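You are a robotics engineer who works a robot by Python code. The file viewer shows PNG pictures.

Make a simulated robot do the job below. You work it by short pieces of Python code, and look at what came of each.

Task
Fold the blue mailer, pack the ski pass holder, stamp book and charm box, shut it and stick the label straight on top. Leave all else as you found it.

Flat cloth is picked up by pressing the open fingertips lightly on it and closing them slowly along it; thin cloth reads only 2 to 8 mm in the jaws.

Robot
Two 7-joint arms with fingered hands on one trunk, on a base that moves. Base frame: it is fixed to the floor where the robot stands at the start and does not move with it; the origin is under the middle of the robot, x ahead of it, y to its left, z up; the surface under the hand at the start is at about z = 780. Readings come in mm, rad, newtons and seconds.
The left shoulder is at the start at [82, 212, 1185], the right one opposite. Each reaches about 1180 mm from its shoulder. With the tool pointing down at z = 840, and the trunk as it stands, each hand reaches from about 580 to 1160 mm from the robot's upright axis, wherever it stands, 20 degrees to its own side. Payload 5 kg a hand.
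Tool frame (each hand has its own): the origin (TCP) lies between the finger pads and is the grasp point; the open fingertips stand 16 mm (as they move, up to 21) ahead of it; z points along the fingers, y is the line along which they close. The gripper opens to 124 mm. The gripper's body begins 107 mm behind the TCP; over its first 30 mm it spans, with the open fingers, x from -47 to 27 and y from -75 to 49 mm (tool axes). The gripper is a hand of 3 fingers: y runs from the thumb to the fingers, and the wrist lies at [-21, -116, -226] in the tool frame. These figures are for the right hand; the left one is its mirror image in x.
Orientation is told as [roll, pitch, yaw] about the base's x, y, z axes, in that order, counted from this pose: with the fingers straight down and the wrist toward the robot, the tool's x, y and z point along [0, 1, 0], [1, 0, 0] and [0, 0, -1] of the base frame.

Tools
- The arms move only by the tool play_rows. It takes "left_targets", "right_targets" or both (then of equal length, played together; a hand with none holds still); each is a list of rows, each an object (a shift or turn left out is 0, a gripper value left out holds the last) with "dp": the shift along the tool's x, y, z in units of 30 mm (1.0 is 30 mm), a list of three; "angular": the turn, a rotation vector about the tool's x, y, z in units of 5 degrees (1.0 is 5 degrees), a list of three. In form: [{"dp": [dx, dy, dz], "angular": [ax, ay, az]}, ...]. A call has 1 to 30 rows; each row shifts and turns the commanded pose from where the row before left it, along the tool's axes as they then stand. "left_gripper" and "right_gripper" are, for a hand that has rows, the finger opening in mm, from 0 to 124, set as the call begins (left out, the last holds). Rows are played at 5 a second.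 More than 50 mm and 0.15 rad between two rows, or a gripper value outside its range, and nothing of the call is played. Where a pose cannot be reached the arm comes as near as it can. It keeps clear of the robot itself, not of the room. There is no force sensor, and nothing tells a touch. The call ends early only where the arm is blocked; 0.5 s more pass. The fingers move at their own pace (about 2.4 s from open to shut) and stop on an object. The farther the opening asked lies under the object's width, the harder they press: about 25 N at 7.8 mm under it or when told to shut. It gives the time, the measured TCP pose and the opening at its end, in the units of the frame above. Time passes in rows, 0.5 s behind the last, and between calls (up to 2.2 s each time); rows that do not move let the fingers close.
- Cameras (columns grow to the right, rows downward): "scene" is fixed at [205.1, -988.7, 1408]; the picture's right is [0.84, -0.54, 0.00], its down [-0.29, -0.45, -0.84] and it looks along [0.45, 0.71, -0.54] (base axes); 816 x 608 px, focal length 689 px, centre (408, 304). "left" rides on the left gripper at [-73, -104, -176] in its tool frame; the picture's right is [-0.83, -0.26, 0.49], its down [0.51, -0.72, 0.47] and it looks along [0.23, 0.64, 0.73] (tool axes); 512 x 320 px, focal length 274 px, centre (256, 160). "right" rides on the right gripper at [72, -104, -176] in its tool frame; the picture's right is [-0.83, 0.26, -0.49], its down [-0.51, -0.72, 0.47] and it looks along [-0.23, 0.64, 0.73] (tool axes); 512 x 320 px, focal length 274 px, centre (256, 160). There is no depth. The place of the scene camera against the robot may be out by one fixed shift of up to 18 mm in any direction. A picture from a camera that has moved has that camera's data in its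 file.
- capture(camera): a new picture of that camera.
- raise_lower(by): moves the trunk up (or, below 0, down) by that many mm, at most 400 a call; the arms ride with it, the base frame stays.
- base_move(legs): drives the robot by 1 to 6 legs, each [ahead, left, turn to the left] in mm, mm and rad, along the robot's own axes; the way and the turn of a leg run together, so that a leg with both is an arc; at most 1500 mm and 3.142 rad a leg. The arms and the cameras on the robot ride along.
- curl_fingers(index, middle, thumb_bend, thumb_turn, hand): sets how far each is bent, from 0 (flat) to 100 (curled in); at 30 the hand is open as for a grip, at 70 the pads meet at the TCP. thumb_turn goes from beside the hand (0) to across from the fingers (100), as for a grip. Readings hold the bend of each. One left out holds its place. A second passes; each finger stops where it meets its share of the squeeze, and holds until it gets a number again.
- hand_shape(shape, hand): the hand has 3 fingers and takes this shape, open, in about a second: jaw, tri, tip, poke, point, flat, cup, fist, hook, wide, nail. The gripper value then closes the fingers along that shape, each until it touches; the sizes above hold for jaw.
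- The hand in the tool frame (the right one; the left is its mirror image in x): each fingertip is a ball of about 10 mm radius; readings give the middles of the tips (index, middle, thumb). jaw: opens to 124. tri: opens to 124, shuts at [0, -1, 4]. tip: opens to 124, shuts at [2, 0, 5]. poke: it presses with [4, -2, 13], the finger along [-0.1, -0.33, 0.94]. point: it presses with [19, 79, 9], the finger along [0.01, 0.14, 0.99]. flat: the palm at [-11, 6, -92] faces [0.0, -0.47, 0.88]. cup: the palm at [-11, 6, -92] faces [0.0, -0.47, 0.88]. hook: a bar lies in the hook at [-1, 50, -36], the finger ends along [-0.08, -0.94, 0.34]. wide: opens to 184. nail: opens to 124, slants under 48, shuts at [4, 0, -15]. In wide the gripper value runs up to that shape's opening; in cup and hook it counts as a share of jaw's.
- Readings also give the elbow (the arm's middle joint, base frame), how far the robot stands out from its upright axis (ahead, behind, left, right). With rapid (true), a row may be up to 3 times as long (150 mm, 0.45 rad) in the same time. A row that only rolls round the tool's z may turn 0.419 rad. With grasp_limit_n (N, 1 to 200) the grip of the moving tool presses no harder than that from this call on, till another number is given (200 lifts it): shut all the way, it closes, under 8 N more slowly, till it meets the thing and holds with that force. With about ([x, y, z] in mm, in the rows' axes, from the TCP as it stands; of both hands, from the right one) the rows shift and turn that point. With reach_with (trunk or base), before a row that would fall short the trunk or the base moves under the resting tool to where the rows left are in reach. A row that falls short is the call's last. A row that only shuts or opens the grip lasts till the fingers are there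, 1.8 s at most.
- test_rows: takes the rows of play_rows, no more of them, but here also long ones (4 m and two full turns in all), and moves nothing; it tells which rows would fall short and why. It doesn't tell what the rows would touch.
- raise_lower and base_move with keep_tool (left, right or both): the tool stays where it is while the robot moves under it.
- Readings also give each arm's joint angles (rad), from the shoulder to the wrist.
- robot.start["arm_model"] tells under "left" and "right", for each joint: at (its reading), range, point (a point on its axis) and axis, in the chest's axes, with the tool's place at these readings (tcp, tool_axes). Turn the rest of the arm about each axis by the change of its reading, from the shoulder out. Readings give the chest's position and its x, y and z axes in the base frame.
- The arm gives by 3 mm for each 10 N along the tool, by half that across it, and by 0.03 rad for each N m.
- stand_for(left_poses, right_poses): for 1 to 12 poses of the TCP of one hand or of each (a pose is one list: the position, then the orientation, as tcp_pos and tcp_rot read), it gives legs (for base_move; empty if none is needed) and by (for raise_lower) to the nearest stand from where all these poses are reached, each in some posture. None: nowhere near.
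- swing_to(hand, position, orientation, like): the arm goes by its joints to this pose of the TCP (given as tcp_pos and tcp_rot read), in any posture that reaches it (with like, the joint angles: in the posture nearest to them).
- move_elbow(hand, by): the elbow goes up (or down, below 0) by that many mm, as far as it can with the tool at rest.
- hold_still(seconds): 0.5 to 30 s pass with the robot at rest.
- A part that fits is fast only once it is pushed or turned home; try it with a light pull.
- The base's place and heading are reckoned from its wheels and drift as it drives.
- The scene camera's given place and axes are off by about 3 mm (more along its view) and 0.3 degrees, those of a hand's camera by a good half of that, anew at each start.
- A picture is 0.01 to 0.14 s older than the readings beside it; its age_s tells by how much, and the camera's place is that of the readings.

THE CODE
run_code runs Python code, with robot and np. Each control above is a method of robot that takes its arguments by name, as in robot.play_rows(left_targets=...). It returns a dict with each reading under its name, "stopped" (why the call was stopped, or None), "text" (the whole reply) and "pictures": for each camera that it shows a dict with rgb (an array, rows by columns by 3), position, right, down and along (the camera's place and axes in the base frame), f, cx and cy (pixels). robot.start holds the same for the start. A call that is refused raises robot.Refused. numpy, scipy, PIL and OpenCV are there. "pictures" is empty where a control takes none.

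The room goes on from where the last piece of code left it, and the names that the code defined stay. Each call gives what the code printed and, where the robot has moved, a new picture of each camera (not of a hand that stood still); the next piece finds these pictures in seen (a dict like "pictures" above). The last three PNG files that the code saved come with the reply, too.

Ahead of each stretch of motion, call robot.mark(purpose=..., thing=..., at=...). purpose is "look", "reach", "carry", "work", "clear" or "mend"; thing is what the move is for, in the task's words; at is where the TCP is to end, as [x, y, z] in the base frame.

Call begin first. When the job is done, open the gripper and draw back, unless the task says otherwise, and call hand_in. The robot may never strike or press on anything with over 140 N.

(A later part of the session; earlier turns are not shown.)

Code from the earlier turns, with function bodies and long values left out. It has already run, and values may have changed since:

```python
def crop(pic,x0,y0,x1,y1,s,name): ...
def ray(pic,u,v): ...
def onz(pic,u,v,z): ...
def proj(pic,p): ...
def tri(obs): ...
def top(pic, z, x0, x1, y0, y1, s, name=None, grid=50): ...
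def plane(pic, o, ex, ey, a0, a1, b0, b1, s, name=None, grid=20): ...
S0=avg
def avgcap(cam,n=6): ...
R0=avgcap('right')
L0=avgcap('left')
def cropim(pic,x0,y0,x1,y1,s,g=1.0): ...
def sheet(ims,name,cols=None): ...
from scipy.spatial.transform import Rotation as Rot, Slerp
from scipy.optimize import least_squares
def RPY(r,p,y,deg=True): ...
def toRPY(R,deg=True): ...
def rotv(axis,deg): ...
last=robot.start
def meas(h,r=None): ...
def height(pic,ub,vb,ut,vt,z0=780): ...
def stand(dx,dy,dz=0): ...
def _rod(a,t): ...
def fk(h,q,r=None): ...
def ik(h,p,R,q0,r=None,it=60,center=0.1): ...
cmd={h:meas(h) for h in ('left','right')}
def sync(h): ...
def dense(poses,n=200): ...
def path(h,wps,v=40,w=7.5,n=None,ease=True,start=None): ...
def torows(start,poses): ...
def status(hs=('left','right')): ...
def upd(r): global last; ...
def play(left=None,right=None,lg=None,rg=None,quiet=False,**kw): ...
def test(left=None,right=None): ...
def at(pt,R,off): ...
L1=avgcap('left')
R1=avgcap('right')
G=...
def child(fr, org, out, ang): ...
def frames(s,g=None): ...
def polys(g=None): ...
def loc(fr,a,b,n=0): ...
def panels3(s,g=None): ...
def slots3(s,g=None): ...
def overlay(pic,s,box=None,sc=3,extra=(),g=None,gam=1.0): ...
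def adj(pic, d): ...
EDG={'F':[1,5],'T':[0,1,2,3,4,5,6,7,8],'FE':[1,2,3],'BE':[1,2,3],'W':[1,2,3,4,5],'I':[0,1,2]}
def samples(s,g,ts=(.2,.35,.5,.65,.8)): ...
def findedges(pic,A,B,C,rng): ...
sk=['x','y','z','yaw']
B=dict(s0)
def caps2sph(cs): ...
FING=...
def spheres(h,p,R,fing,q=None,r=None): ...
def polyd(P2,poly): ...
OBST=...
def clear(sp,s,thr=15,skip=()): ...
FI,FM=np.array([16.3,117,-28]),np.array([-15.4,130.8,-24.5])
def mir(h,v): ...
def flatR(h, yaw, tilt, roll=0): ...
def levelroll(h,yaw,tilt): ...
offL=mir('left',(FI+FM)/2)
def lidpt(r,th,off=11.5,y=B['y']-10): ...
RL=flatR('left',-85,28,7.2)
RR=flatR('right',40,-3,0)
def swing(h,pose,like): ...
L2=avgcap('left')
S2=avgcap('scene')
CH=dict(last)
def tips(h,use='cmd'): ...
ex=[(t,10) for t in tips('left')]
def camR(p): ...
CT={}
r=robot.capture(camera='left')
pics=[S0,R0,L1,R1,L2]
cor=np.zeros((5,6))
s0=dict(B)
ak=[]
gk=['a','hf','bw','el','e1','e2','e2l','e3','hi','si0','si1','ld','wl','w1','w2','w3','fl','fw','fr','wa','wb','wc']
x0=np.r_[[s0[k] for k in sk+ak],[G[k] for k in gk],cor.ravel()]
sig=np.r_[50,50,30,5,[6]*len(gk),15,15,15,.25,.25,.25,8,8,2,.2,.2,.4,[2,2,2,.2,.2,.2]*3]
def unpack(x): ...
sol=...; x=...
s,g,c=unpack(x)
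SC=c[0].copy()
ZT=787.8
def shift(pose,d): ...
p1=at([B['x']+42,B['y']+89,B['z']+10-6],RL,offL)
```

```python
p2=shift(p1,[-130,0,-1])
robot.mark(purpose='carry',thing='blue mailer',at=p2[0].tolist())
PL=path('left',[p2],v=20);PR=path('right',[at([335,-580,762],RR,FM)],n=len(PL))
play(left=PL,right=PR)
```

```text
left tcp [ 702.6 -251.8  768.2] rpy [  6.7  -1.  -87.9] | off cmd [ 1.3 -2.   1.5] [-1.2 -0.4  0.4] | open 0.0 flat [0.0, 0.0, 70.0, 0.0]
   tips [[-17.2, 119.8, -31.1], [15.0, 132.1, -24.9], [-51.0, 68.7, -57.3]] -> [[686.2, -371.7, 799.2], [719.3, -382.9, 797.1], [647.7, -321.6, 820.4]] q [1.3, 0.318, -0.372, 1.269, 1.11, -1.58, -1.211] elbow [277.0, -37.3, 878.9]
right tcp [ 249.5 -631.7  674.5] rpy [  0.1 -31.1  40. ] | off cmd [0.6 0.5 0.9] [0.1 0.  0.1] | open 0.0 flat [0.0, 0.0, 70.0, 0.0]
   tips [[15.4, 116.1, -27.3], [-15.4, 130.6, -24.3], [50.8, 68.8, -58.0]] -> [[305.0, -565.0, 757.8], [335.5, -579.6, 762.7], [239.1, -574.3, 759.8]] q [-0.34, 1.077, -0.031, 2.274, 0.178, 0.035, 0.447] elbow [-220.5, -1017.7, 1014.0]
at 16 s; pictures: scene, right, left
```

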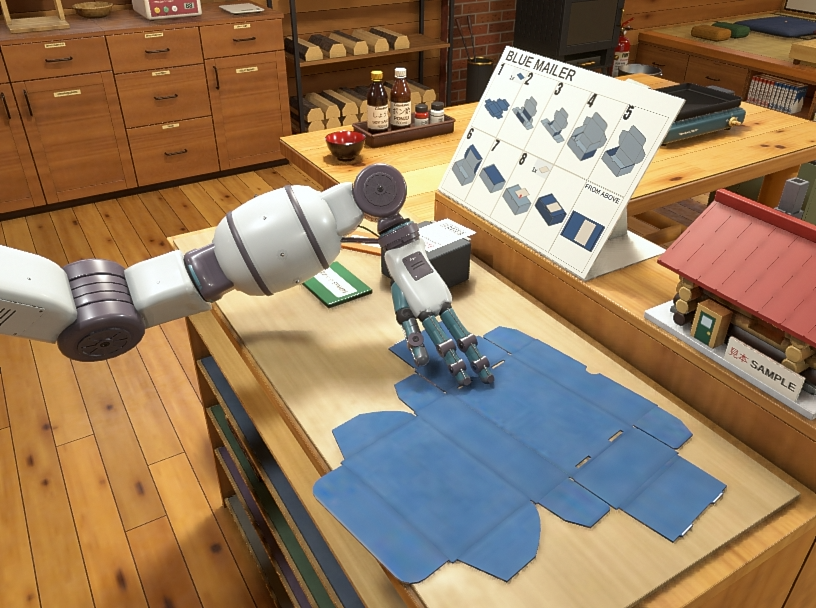

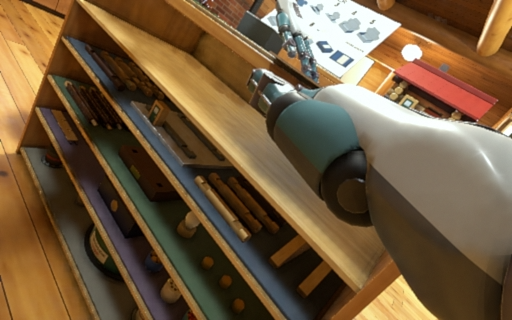

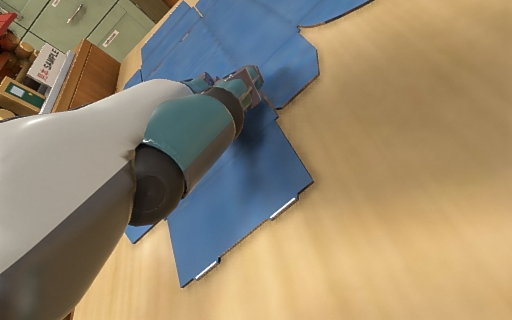

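```python
def fitB(s,pics,keys,sigs=None,rngs=(10,7,5,3),edg=None,camfree=True):
    global EDG
    old=EDG
    if edg:EDG=edg
    s=dict(s);sigs=sigs or {};nk=len(keys)
    hand=[i for i,p in enumerate(pics) if p['f']<400 and camfree]
    x0=np.r_[[s[k] for k in keys],np.zeros(6*len(hand))];sg=np.r_[[sigs.get(k,30) for k in keys],[1.5,1.5,1.5,.2,.2,.2]*len(hand)];x=x0.copy()
    def un(x):
        t=dict(s);t.update(zip(keys,x));ps=list(pics)
        for j,i in enumerate(hand):ps[i]=adj(pics[i],x[nk+6*j:nk+6*j+6])
        return t,ps
    for rng in rngs:
        t,ps=un(x);ABC=samples(t,G);E=[findedges(p,*ABC,rng) for p in ps]
        def f(x):
            t,ps=un(x);A=samples(t,G)[0];r=[]
            for p,e in zip(ps,E):
                uv=proj(p,A);r+=[(uv[j]-q)@n/.5 for j,q,n in e]
            return np.r_[r,(x-x0)/sg]
        sol=least_squares(f,x,loss='cauchy' if rng<6 else 'soft_l1');x=sol.x
    EDG=old;t,ps=un(x)
    print('fit',[len(e) for e in E],'rms',round(float(np.std(sol.fun[:-len(x)])*.5),2),{k:round(float(t[k]),1) for k in keys});return t,ps
def scene(n=4): return adj(avgcap('scene',n),SC)
S3=scene();L3=avgcap('left',3)
print(onz(S3,676,540,789.3),onz(S3,727,487,789.3),onz(S3,508,581,789.3),onz(S3,388,346,789.3))
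t=dict(B);t.update(x=718,y=-462,yaw=3)
t,ps=fitB(t,[S3,L3],['x','y','yaw'],rngs=(20,15,10,7,5,3))
overlay(ps[0],t,(290,300,760,600),3).save('a.png');overlay(ps[1],t,(100,0,400,320),3).save('b.png')
```

```text
[ 726.1 -709.9  789.3] [ 839.7 -691.1  789.3] [ 537.6 -651.7  789.3] [ 645.  -231.6  789.3]
fit [185, 63] rms 0.19 {'x': 741.9, 'y': -464.0, 'yaw': 9.5}
at 16 s; pictures: a.png, b.png
```

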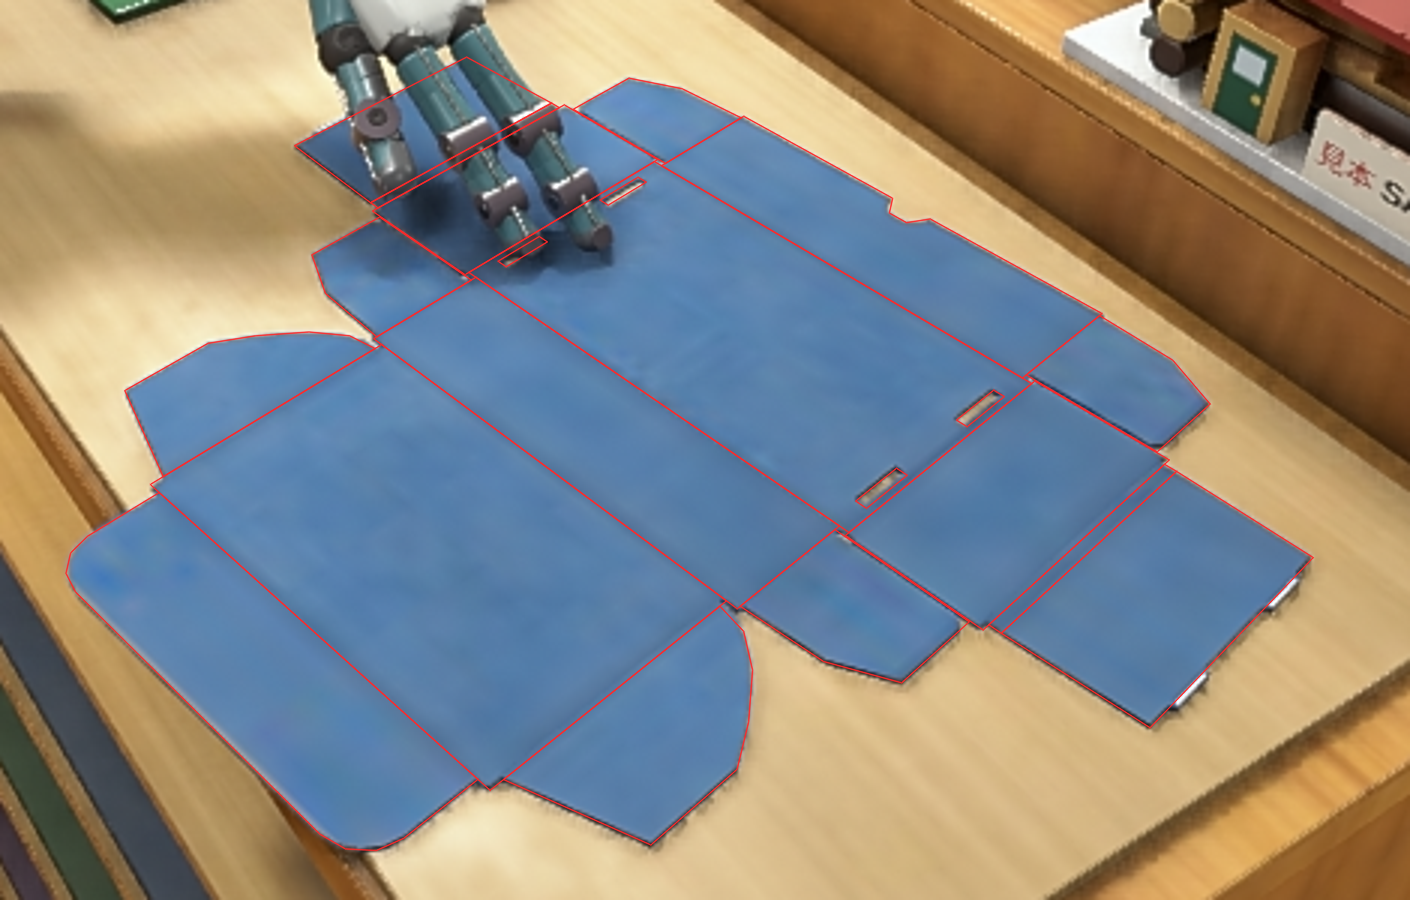

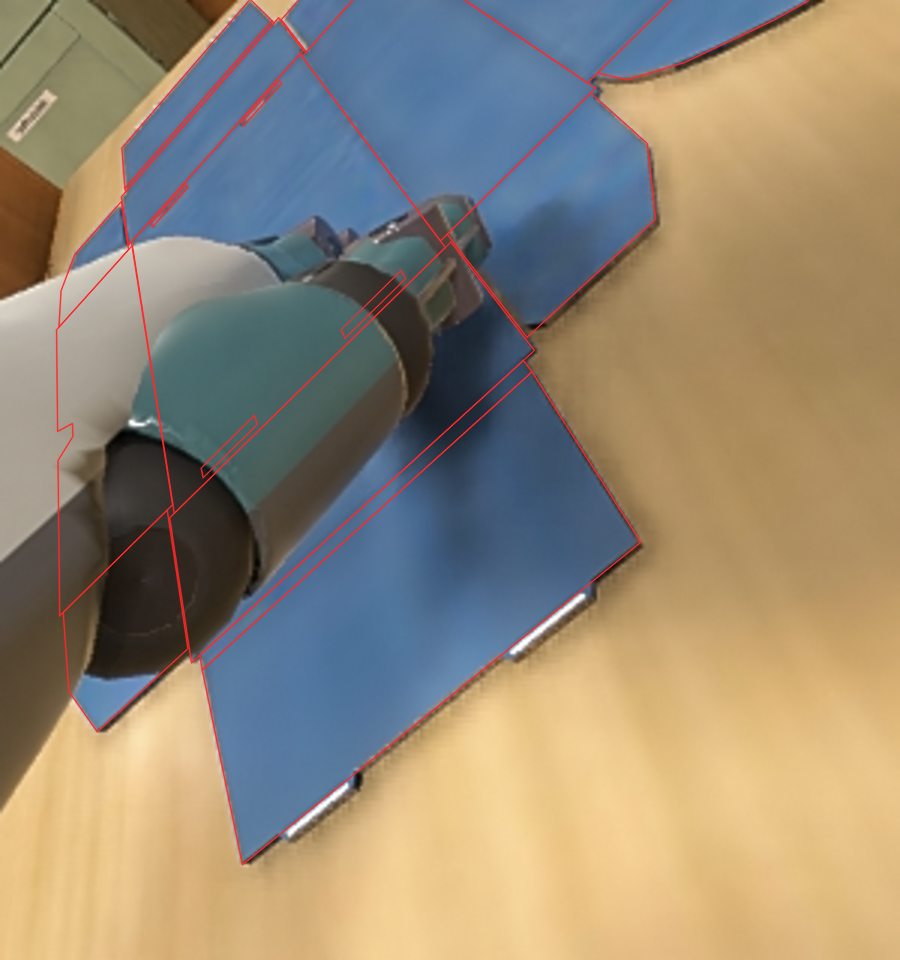

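```python
B=t
# side view (x,z) of rays through edges that run along y
def xzline(pic,u,v):
    o,d=ray(pic,u,v);return o,d
L1a=adj(L1,c[2]);L2a=adj(L2,c[4]);R1a=adj(R1,c[3])
sheet([cropim(S3,600,270,720,390,6),cropim(L2,90,20,210,140,6),cropim(L1,280,0,400,120,6),cropim(L3,20,20,140,140,6)],'a.png',2)
top(S3,780,380,1000,-800,-160,2,'b.png',20)
```

```text
at 16 s; pictures: a.png, b.png
```

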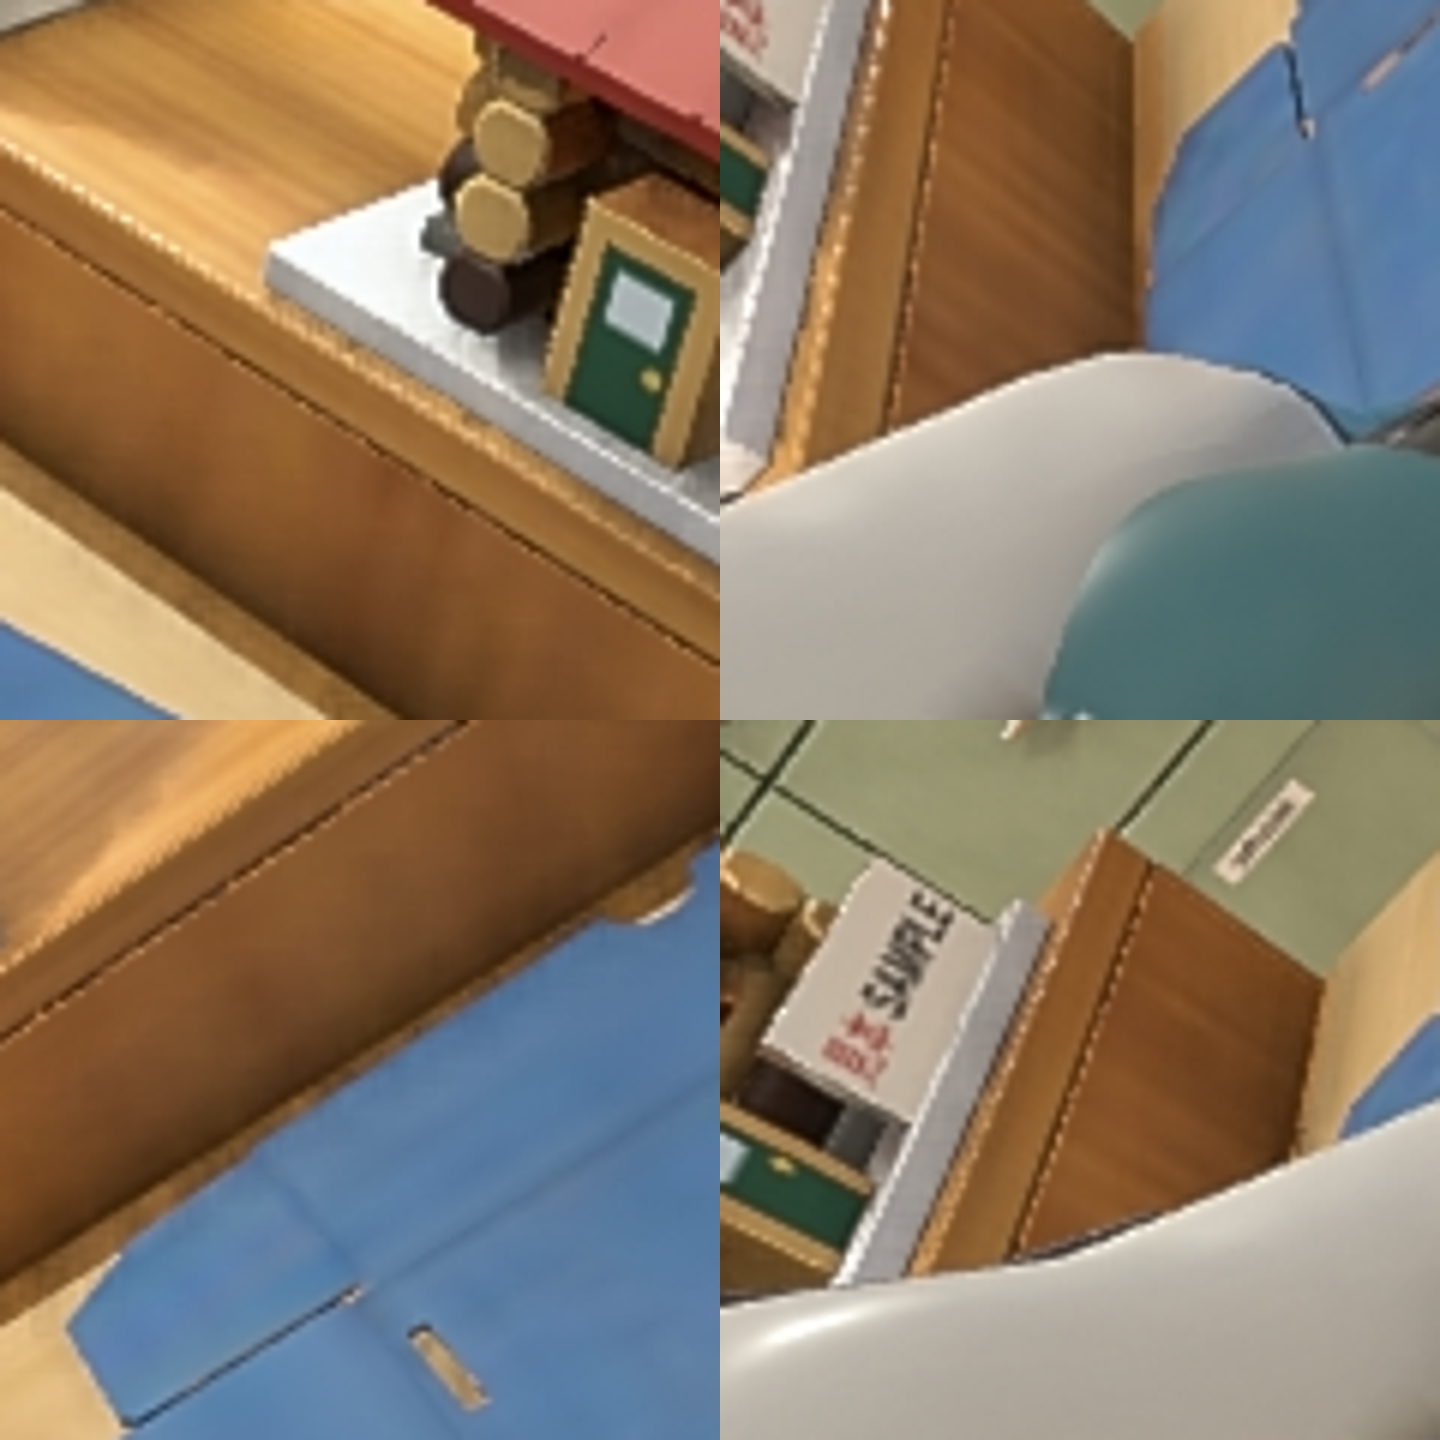

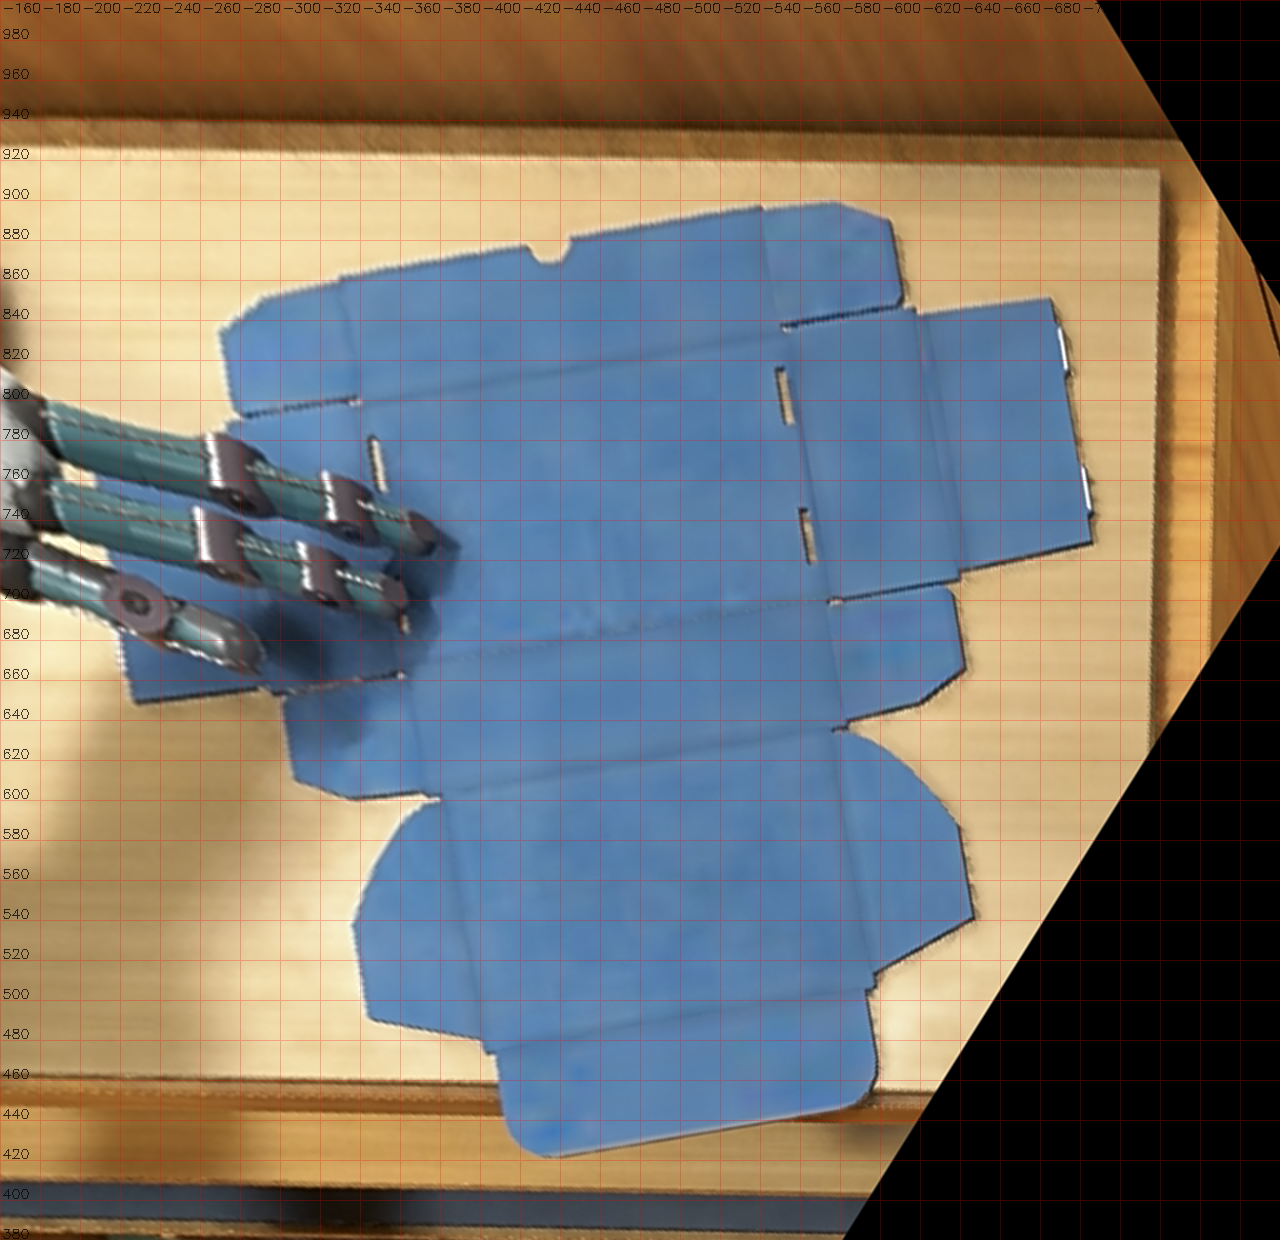

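```python
OBST.update(mat=((453,-738,700),(920,300,ZT)),table=((446,-765,0),(945,320,780)),riser=((935,-768,700),(1200,100,862)),cabin=((944,-720,800),(1200,-420,1060)))
robot.mark(purpose='reach',thing='blue mailer front wall',at=[830,-415,800])
upd(robot.hand_shape(shape='hook',hand='right'));status(['right'])
```

```text
right tcp [ 249.4 -631.7  674.5] rpy [  0.2 -30.9  40. ] | off cmd [0.5 0.5 0.9] [0.1 0.2 0.1] | open 40.0 hook [58.0, 49.0, 78.0, 17.0]
   tips [[12.4, 42.8, -18.1], [-14.5, 49.9, -10.9], [60.6, 59.6, -52.6]] -> [[262.5, -604.7, 712.1], [287.3, -618.9, 709.5], [228.9, -570.0, 750.5]] q [-0.34, 1.077, -0.031, 2.276, 0.178, 0.033, 0.447] elbow [-220.5, -1017.7, 1014.0]
at 17 s; pictures: scene, right
```

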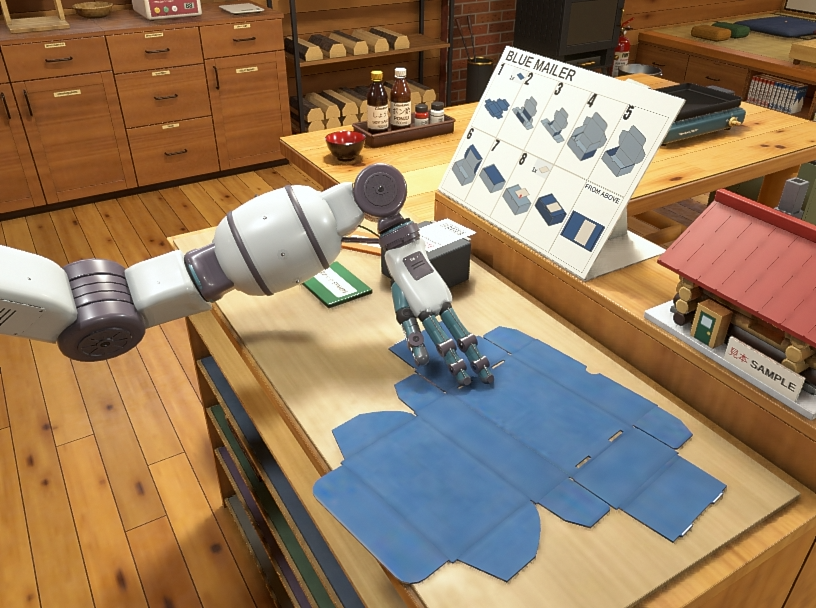

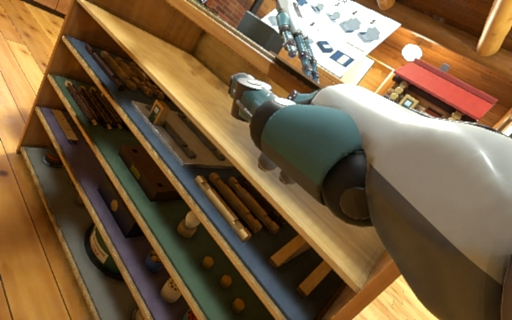

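```python
HM=np.array([-14.5,49.9,-10.9]);HI=np.array([12.4,42.8,-18.1])
FING['hook']=[('index',(16,42,-72),(15,76,-46),13,12),('index',(15,76,-46),(14,61,-25),12,11),('index',(14,61,-25),HI,11,10),('middle',(-15.5,44,-72),(-15,81,-44),13,12),('middle',(-15,81,-44),(-15,69.6,-18),12,11),('middle',(-15,69.6,-18),HM,11,10),('thumb',(22,-28,-106),(48,10,-85),19,15),('thumb',(48,10,-85),(62,60,-52),14,10)]
def bp(X,Y,Z,s=None):
    s=s or B;return loc(frames(s)['base'],X,Y,Z)
RH=RPY(0,-6,B['yaw'])
pre=at(bp(65.6+64.7+15,28,32),RH,HM)
mid1=(np.array([345,-610,850.]),RPY(0,-22,32));mid2=(np.array([640,-490,865.]),RPY(0,-12,18))
PR=path('right',[mid1,mid2,pre],v=45);test(right=PR)
def check(h,PP,fing,s,thr=20,skip=(),step=1):
    q=np.array(last[h+'_joint angles'])
    for i,(p,R) in enumerate(PP):
        q,e=ik(h,p,R,q,center=0,it=15)
        if i%step==0 or i==len(PP)-1:
            d=clear(spheres(h,p,R,fing,q),s,thr,skip)
            if d or e>1:print(i,p,round(e,1),d)
    return q
q=check('right',PR,'hook',B)
def gap(hs):
    a,b=hs;d=np.linalg.norm(a[1][:,None]-b[1],axis=-1)-a[2][:,None]-b[2];i,j=np.unravel_index(d.argmin(),d.shape);return round(float(d.min()),1),str(a[0][i]),str(b[0][j])
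SL=spheres('left',*cmd['left'],'flat',np.array(last['left_joint angles']))
print(gap((spheres('right',*pre,'hook',q),SL)))
pe=at(bp(65.6-25,28,50),RH,HM);print(gap((spheres('right',*pe,'hook',ik('right',*pe,q,center=0)[0]),SL)))
```

```text
right 18 right hand would fall short: row 4, 5 (row 4: joint 4 at its end (1 is at the shoulder); short by 23.0 mm and 0.035 rad; another posture of the arm reaches the last pose; with reach_with the robot looks for a place from which the rows are in reach)
right fingertips at the last pose, as now bent (base frame): [[868.0, -388.0, 828.0], [879.0, -413.0, 821.0], [873.0, -337.0, 863.0]]
2 [ 284.3 -626.2  779.6] 2.6 {}
3 [ 305.2 -620.8  817.8] 43.9 {}
4 [ 336.  -612.4  847.3] 57.1 {}
5 [ 377.4 -599.9  854.1] 25.1 {}
17 [ 830.4 -406.1  805.2] 0.0 {('middle', 'riser'): 15.2}
(99.5, 'thumb', 'middle')
(55.5, 'index', 'middle')
at 17 s; pictures: scene
```

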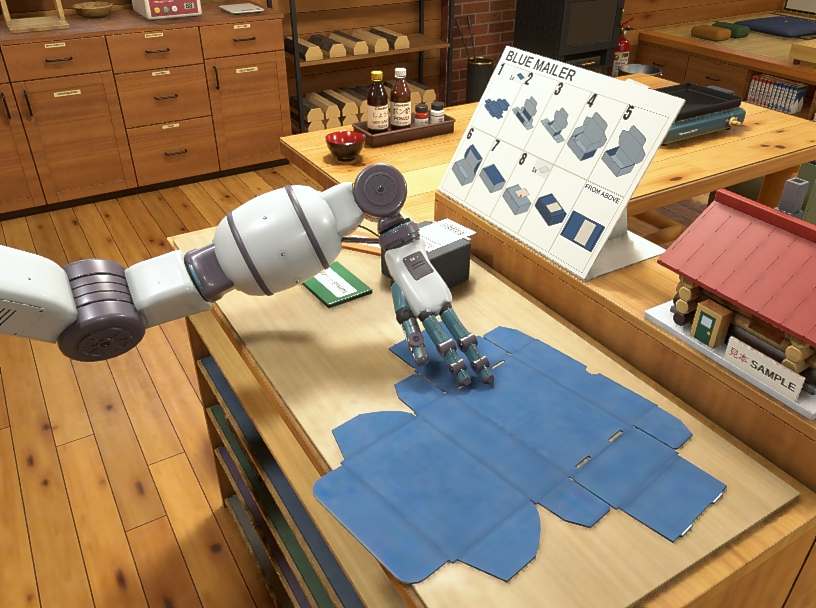

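```python
PR=path('right',[(np.array([355,-640,785.]),RPY(0,-31,40)),(np.array([490,-585,835.]),RPY(0,-22,30)),(np.array([730,-455,840.]),RPY(0,-9,14)),pre],v=45)
t_=robot.test_rows(right_targets=torows(cmd['right'],PR))['text'];print(t_)
q=check('right',PR,'hook',B,25)
if 'every row is in reach' in t_:
    robot.mark(purpose='reach',thing='blue mailer front wall',at=pre[0].tolist())
    play(right=PR)
    S4=scene();R4=avgcap('right',4)
    ex=[(t,10) for t in tips('right')]
    overlay(S4,B,(520,280,660,400),9,ex).save('a.png');crop(S4,540,290,640,390,10,'b.png');overlay(R4,B,(100,40,380,300),4,ex).save('c.png')
```

```text
every row is in reach
right fingertips at the last pose, as now bent (base frame): [[868.0, -387.0, 829.0], [880.0, -413.0, 821.0], [874.0, -337.0, 863.0]]
16 [ 830.4 -406.1  805.2] 0.0 {('middle', 'mat'): 23.5, ('middle', 'riser'): 15.2}
right tcp [ 828.4 -407.2  804.4] rpy [-0.  -6.1  9.4] | off cmd [-2.  -1.1 -0.8] [ 0.  -0.1 -0.1] | open 40.0 hook [59.0, 52.0, 77.0, 13.0]
   tips [[11.9, 42.5, -20.0], [-14.8, 45.6, -11.7], [61.7, 59.0, -51.0]] -> [[866.1, -388.9, 828.8], [874.3, -414.6, 820.9], [870.9, -337.6, 861.4]] q [1.454, 0.206, -0.719, 1.232, 0.38, -1.176, 0.452] elbow [326.1, -673.1, 918.5]
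at 23 s; pictures: scene, right, a.png, b.png, c.png
```

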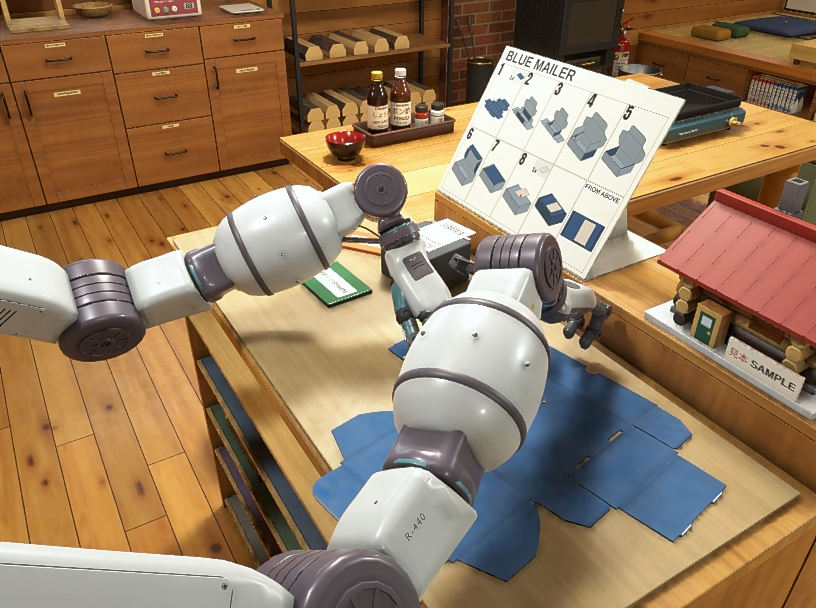

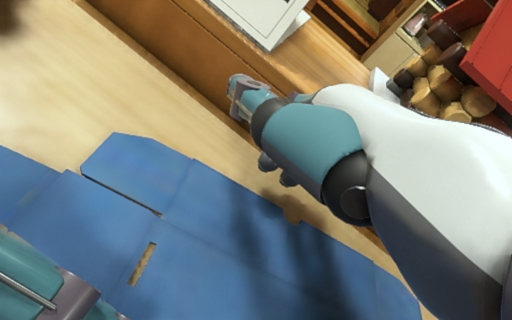

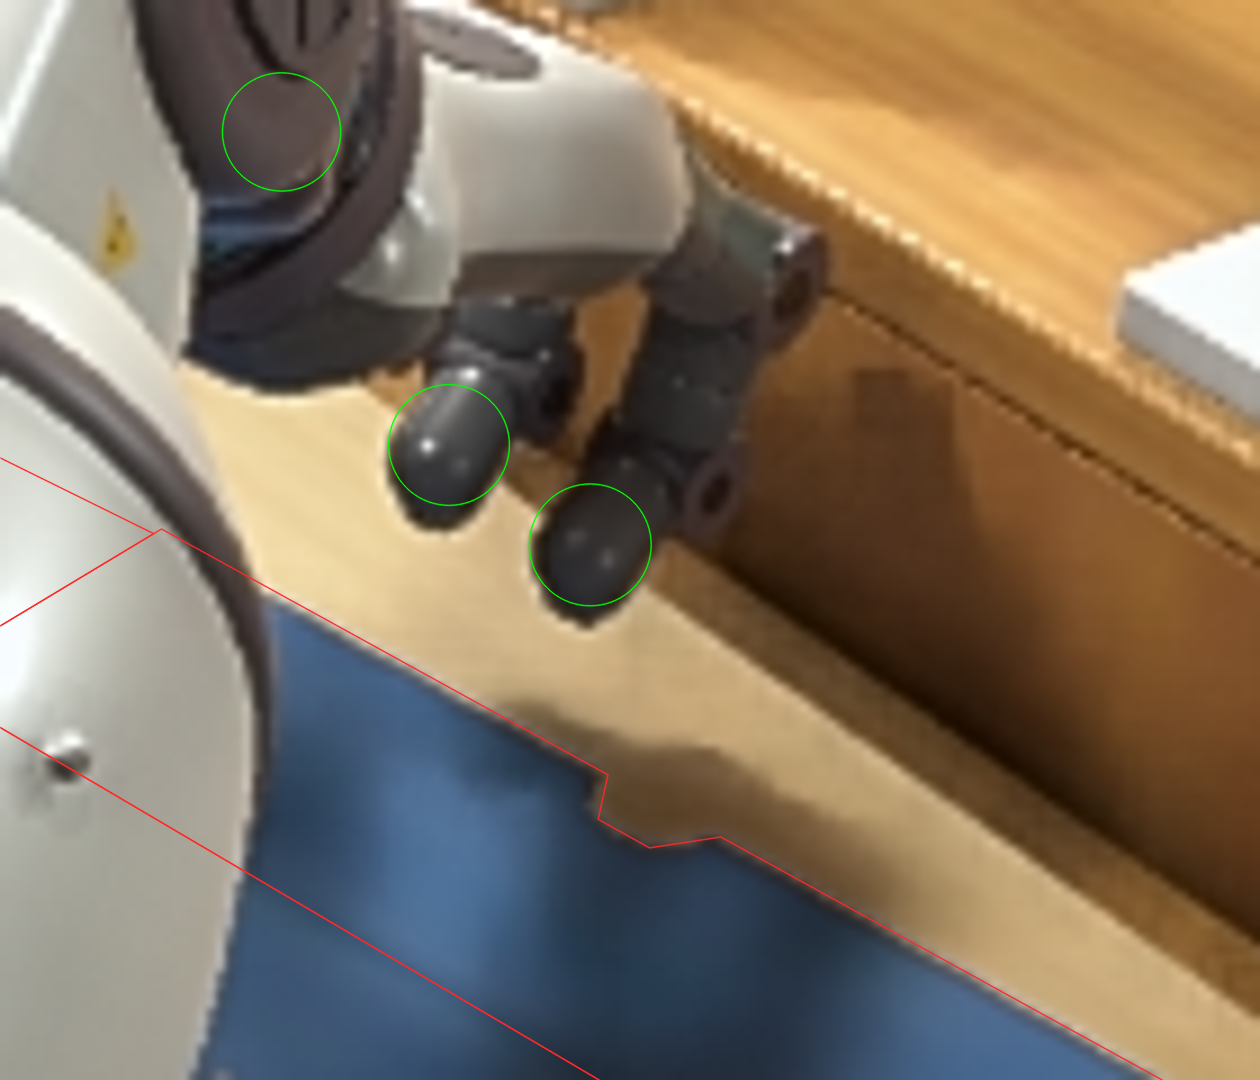

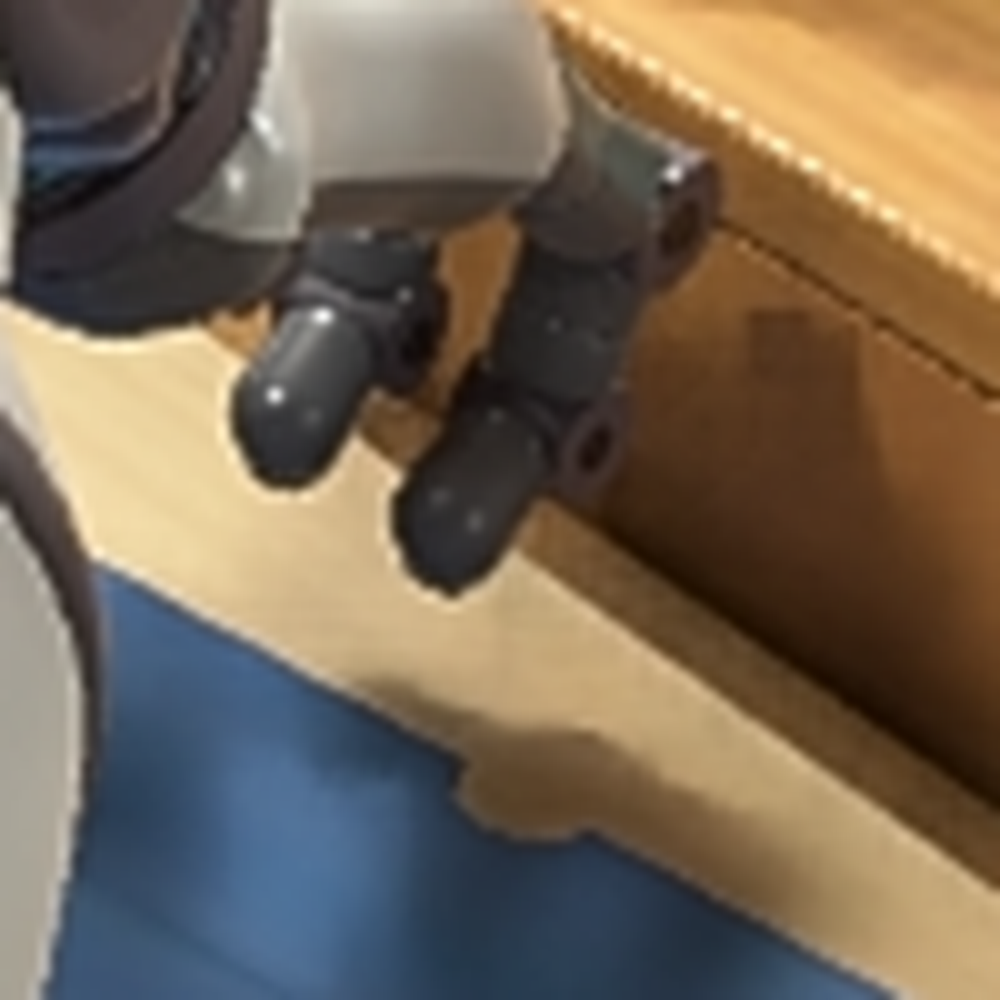

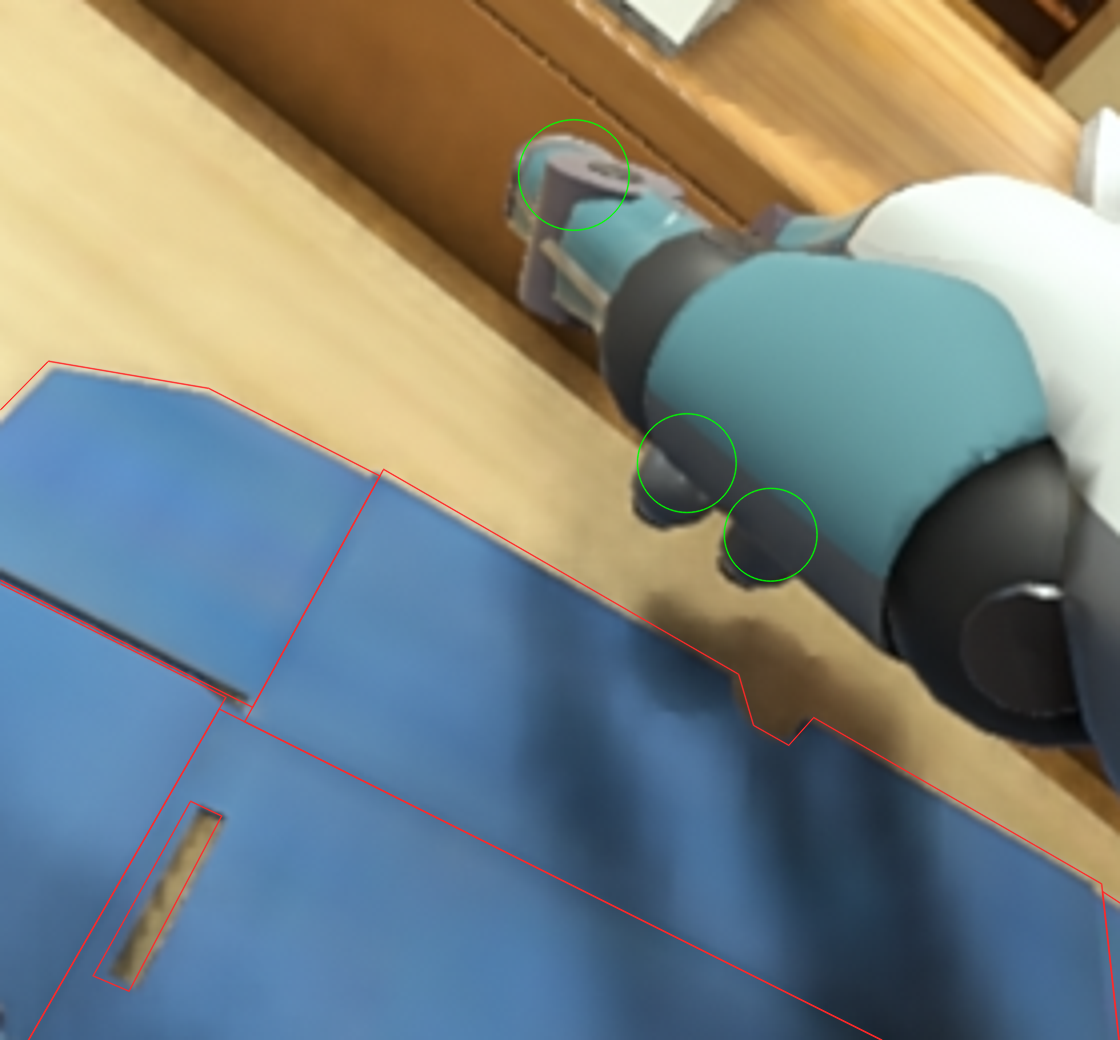

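```python
print(tri([(S4,584.8,349.4),(R4,283.2,184.5)]),tri([(S4,585,341.7),(R4,290.5,175.8)]),tips('right'),tips('right','meas'))
print(tri([(S4,520+432/9,280+528/9),(R4,100+645/4,40+520/4)]),tri([(S4,520+445/9,280+455/9),(R4,100+678/4,40+472/4)]))
crop(R4,250,140,310,200,16,'a.png')
```

```text
(array([ 875.7, -415.1,  806.3]), [array([-0.2,  0.3]), array([ 0.3, -0.5])]) (array([ 875.5, -413.2,  819.4]), [array([-0.1,  0.2]), array([ 0.2, -0.3])]) [[ 868.1 -387.7  829.6]
 [ 876.4 -413.4  821.6]
 [ 872.8 -336.4  862.1]] [[ 866.1 -388.9  828.8]
 [ 874.3 -414.6  820.9]
 [ 870.9 -337.6  861.4]]
(array([ 864.8, -389.3,  814.2]), [array([-0.3,  0.4]), array([ 0.5, -0.7])]) (array([ 867.4, -387.6,  827.3]), [array([-0.1,  0.2]), array([ 0.3, -0.4])])
at 23 s; pictures: a.png
```

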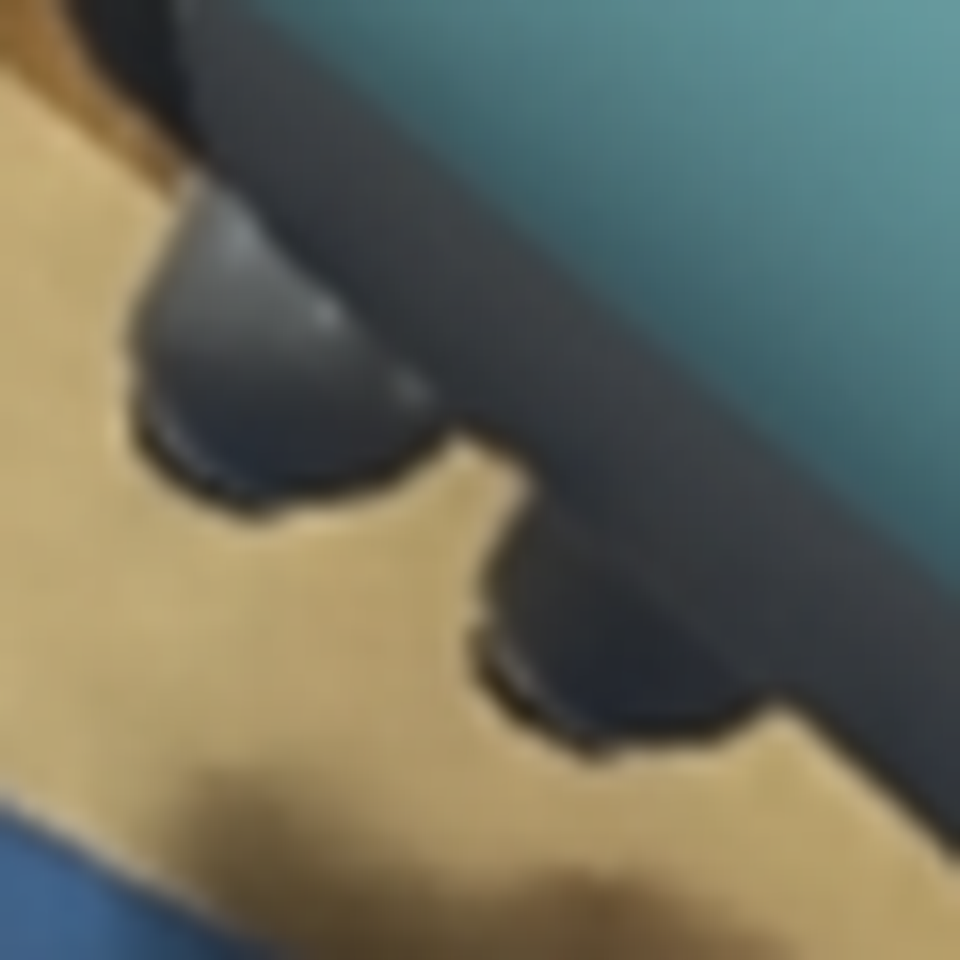

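```python
HM=np.array(last['right_fingertips'][1]);HI=np.array(last['right_fingertips'][0])
XE=G['a']+G['hf']
a1=at(bp(XE+11,28,ZT+11.5-3-B['z']),RH,HM);a2=at(bp(XE-3,28,ZT+11.5-3-B['z']),RH,HM)
robot.mark(purpose='work',thing='blue mailer front wall',at=a2[0].tolist())
PR=path('right',[a1],v=10)+path('right',[a2],v=4,start=a1)
play(right=PR,left=path('left',[shift(cmd['left'],[0,0,-3])],n=3))
def look(box,rbox=None,lbox=None,sc=8,s=None,ov=True):
    global S_,R_,L_
    S_=scene();ex=[(t,9) for h in('left','right') for t in tips(h,'meas')] if ov else []
    s=(s or B) if ov else None
    if box:overlay(S_,s,box,min(sc,1300/(box[2]-box[0])),ex).save('a.png')
    if rbox:R_=avgcap('right',3);overlay(R_,s,rbox,min(6,1200/(rbox[2]-rbox[0])),ex).save('b.png')
    if lbox:L_=avgcap('left',3);overlay(L_,s,lbox,min(6,1200/(lbox[2]-lbox[0])),ex).save('c.png')
look((520,290,700,420),(100,60,380,300),(100,0,400,320))
```

```text
left tcp [ 701.1 -249.2  767.3] rpy [  6.6  -1.8 -88.6] | off cmd [-0.2  0.6  3.6] [-2.  -0.3 -0.3] | open 119.1 flat [0.0, 0.0, 70.0, 0.0]
   tips [[-16.2, 119.3, -30.5], [15.1, 132.2, -25.1], [-51.0, 68.7, -57.3]] -> [[684.3, -368.0, 799.5], [716.3, -380.2, 798.2], [645.4, -317.6, 820.5]] q [1.299, 0.318, -0.367, 1.264, 1.122, -1.58, -1.227] elbow [275.6, -38.4, 874.9]
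right tcp [ 817.8 -408.5  781.4] rpy [-0.1 -6.5  9.5] | off cmd [ 0.9 -0.5  1.5] [-0.  -0.5 -0. ] | open 40.0 hook [59.0, 50.0, 77.0, 13.0]
   tips [[11.9, 42.5, -20.0], [-15.0, 49.1, -11.6], [61.7, 59.0, -51.0]] -> [[855.3, -390.2, 806.0], [867.1, -415.5, 798.5], [859.8, -338.9, 838.6]] q [1.419, 0.223, -0.737, 1.253, 0.368, -1.145, 0.471] elbow [315.9, -684.7, 904.8]
at 25 s; pictures: scene, right, left, a.png, b.png, c.png
```

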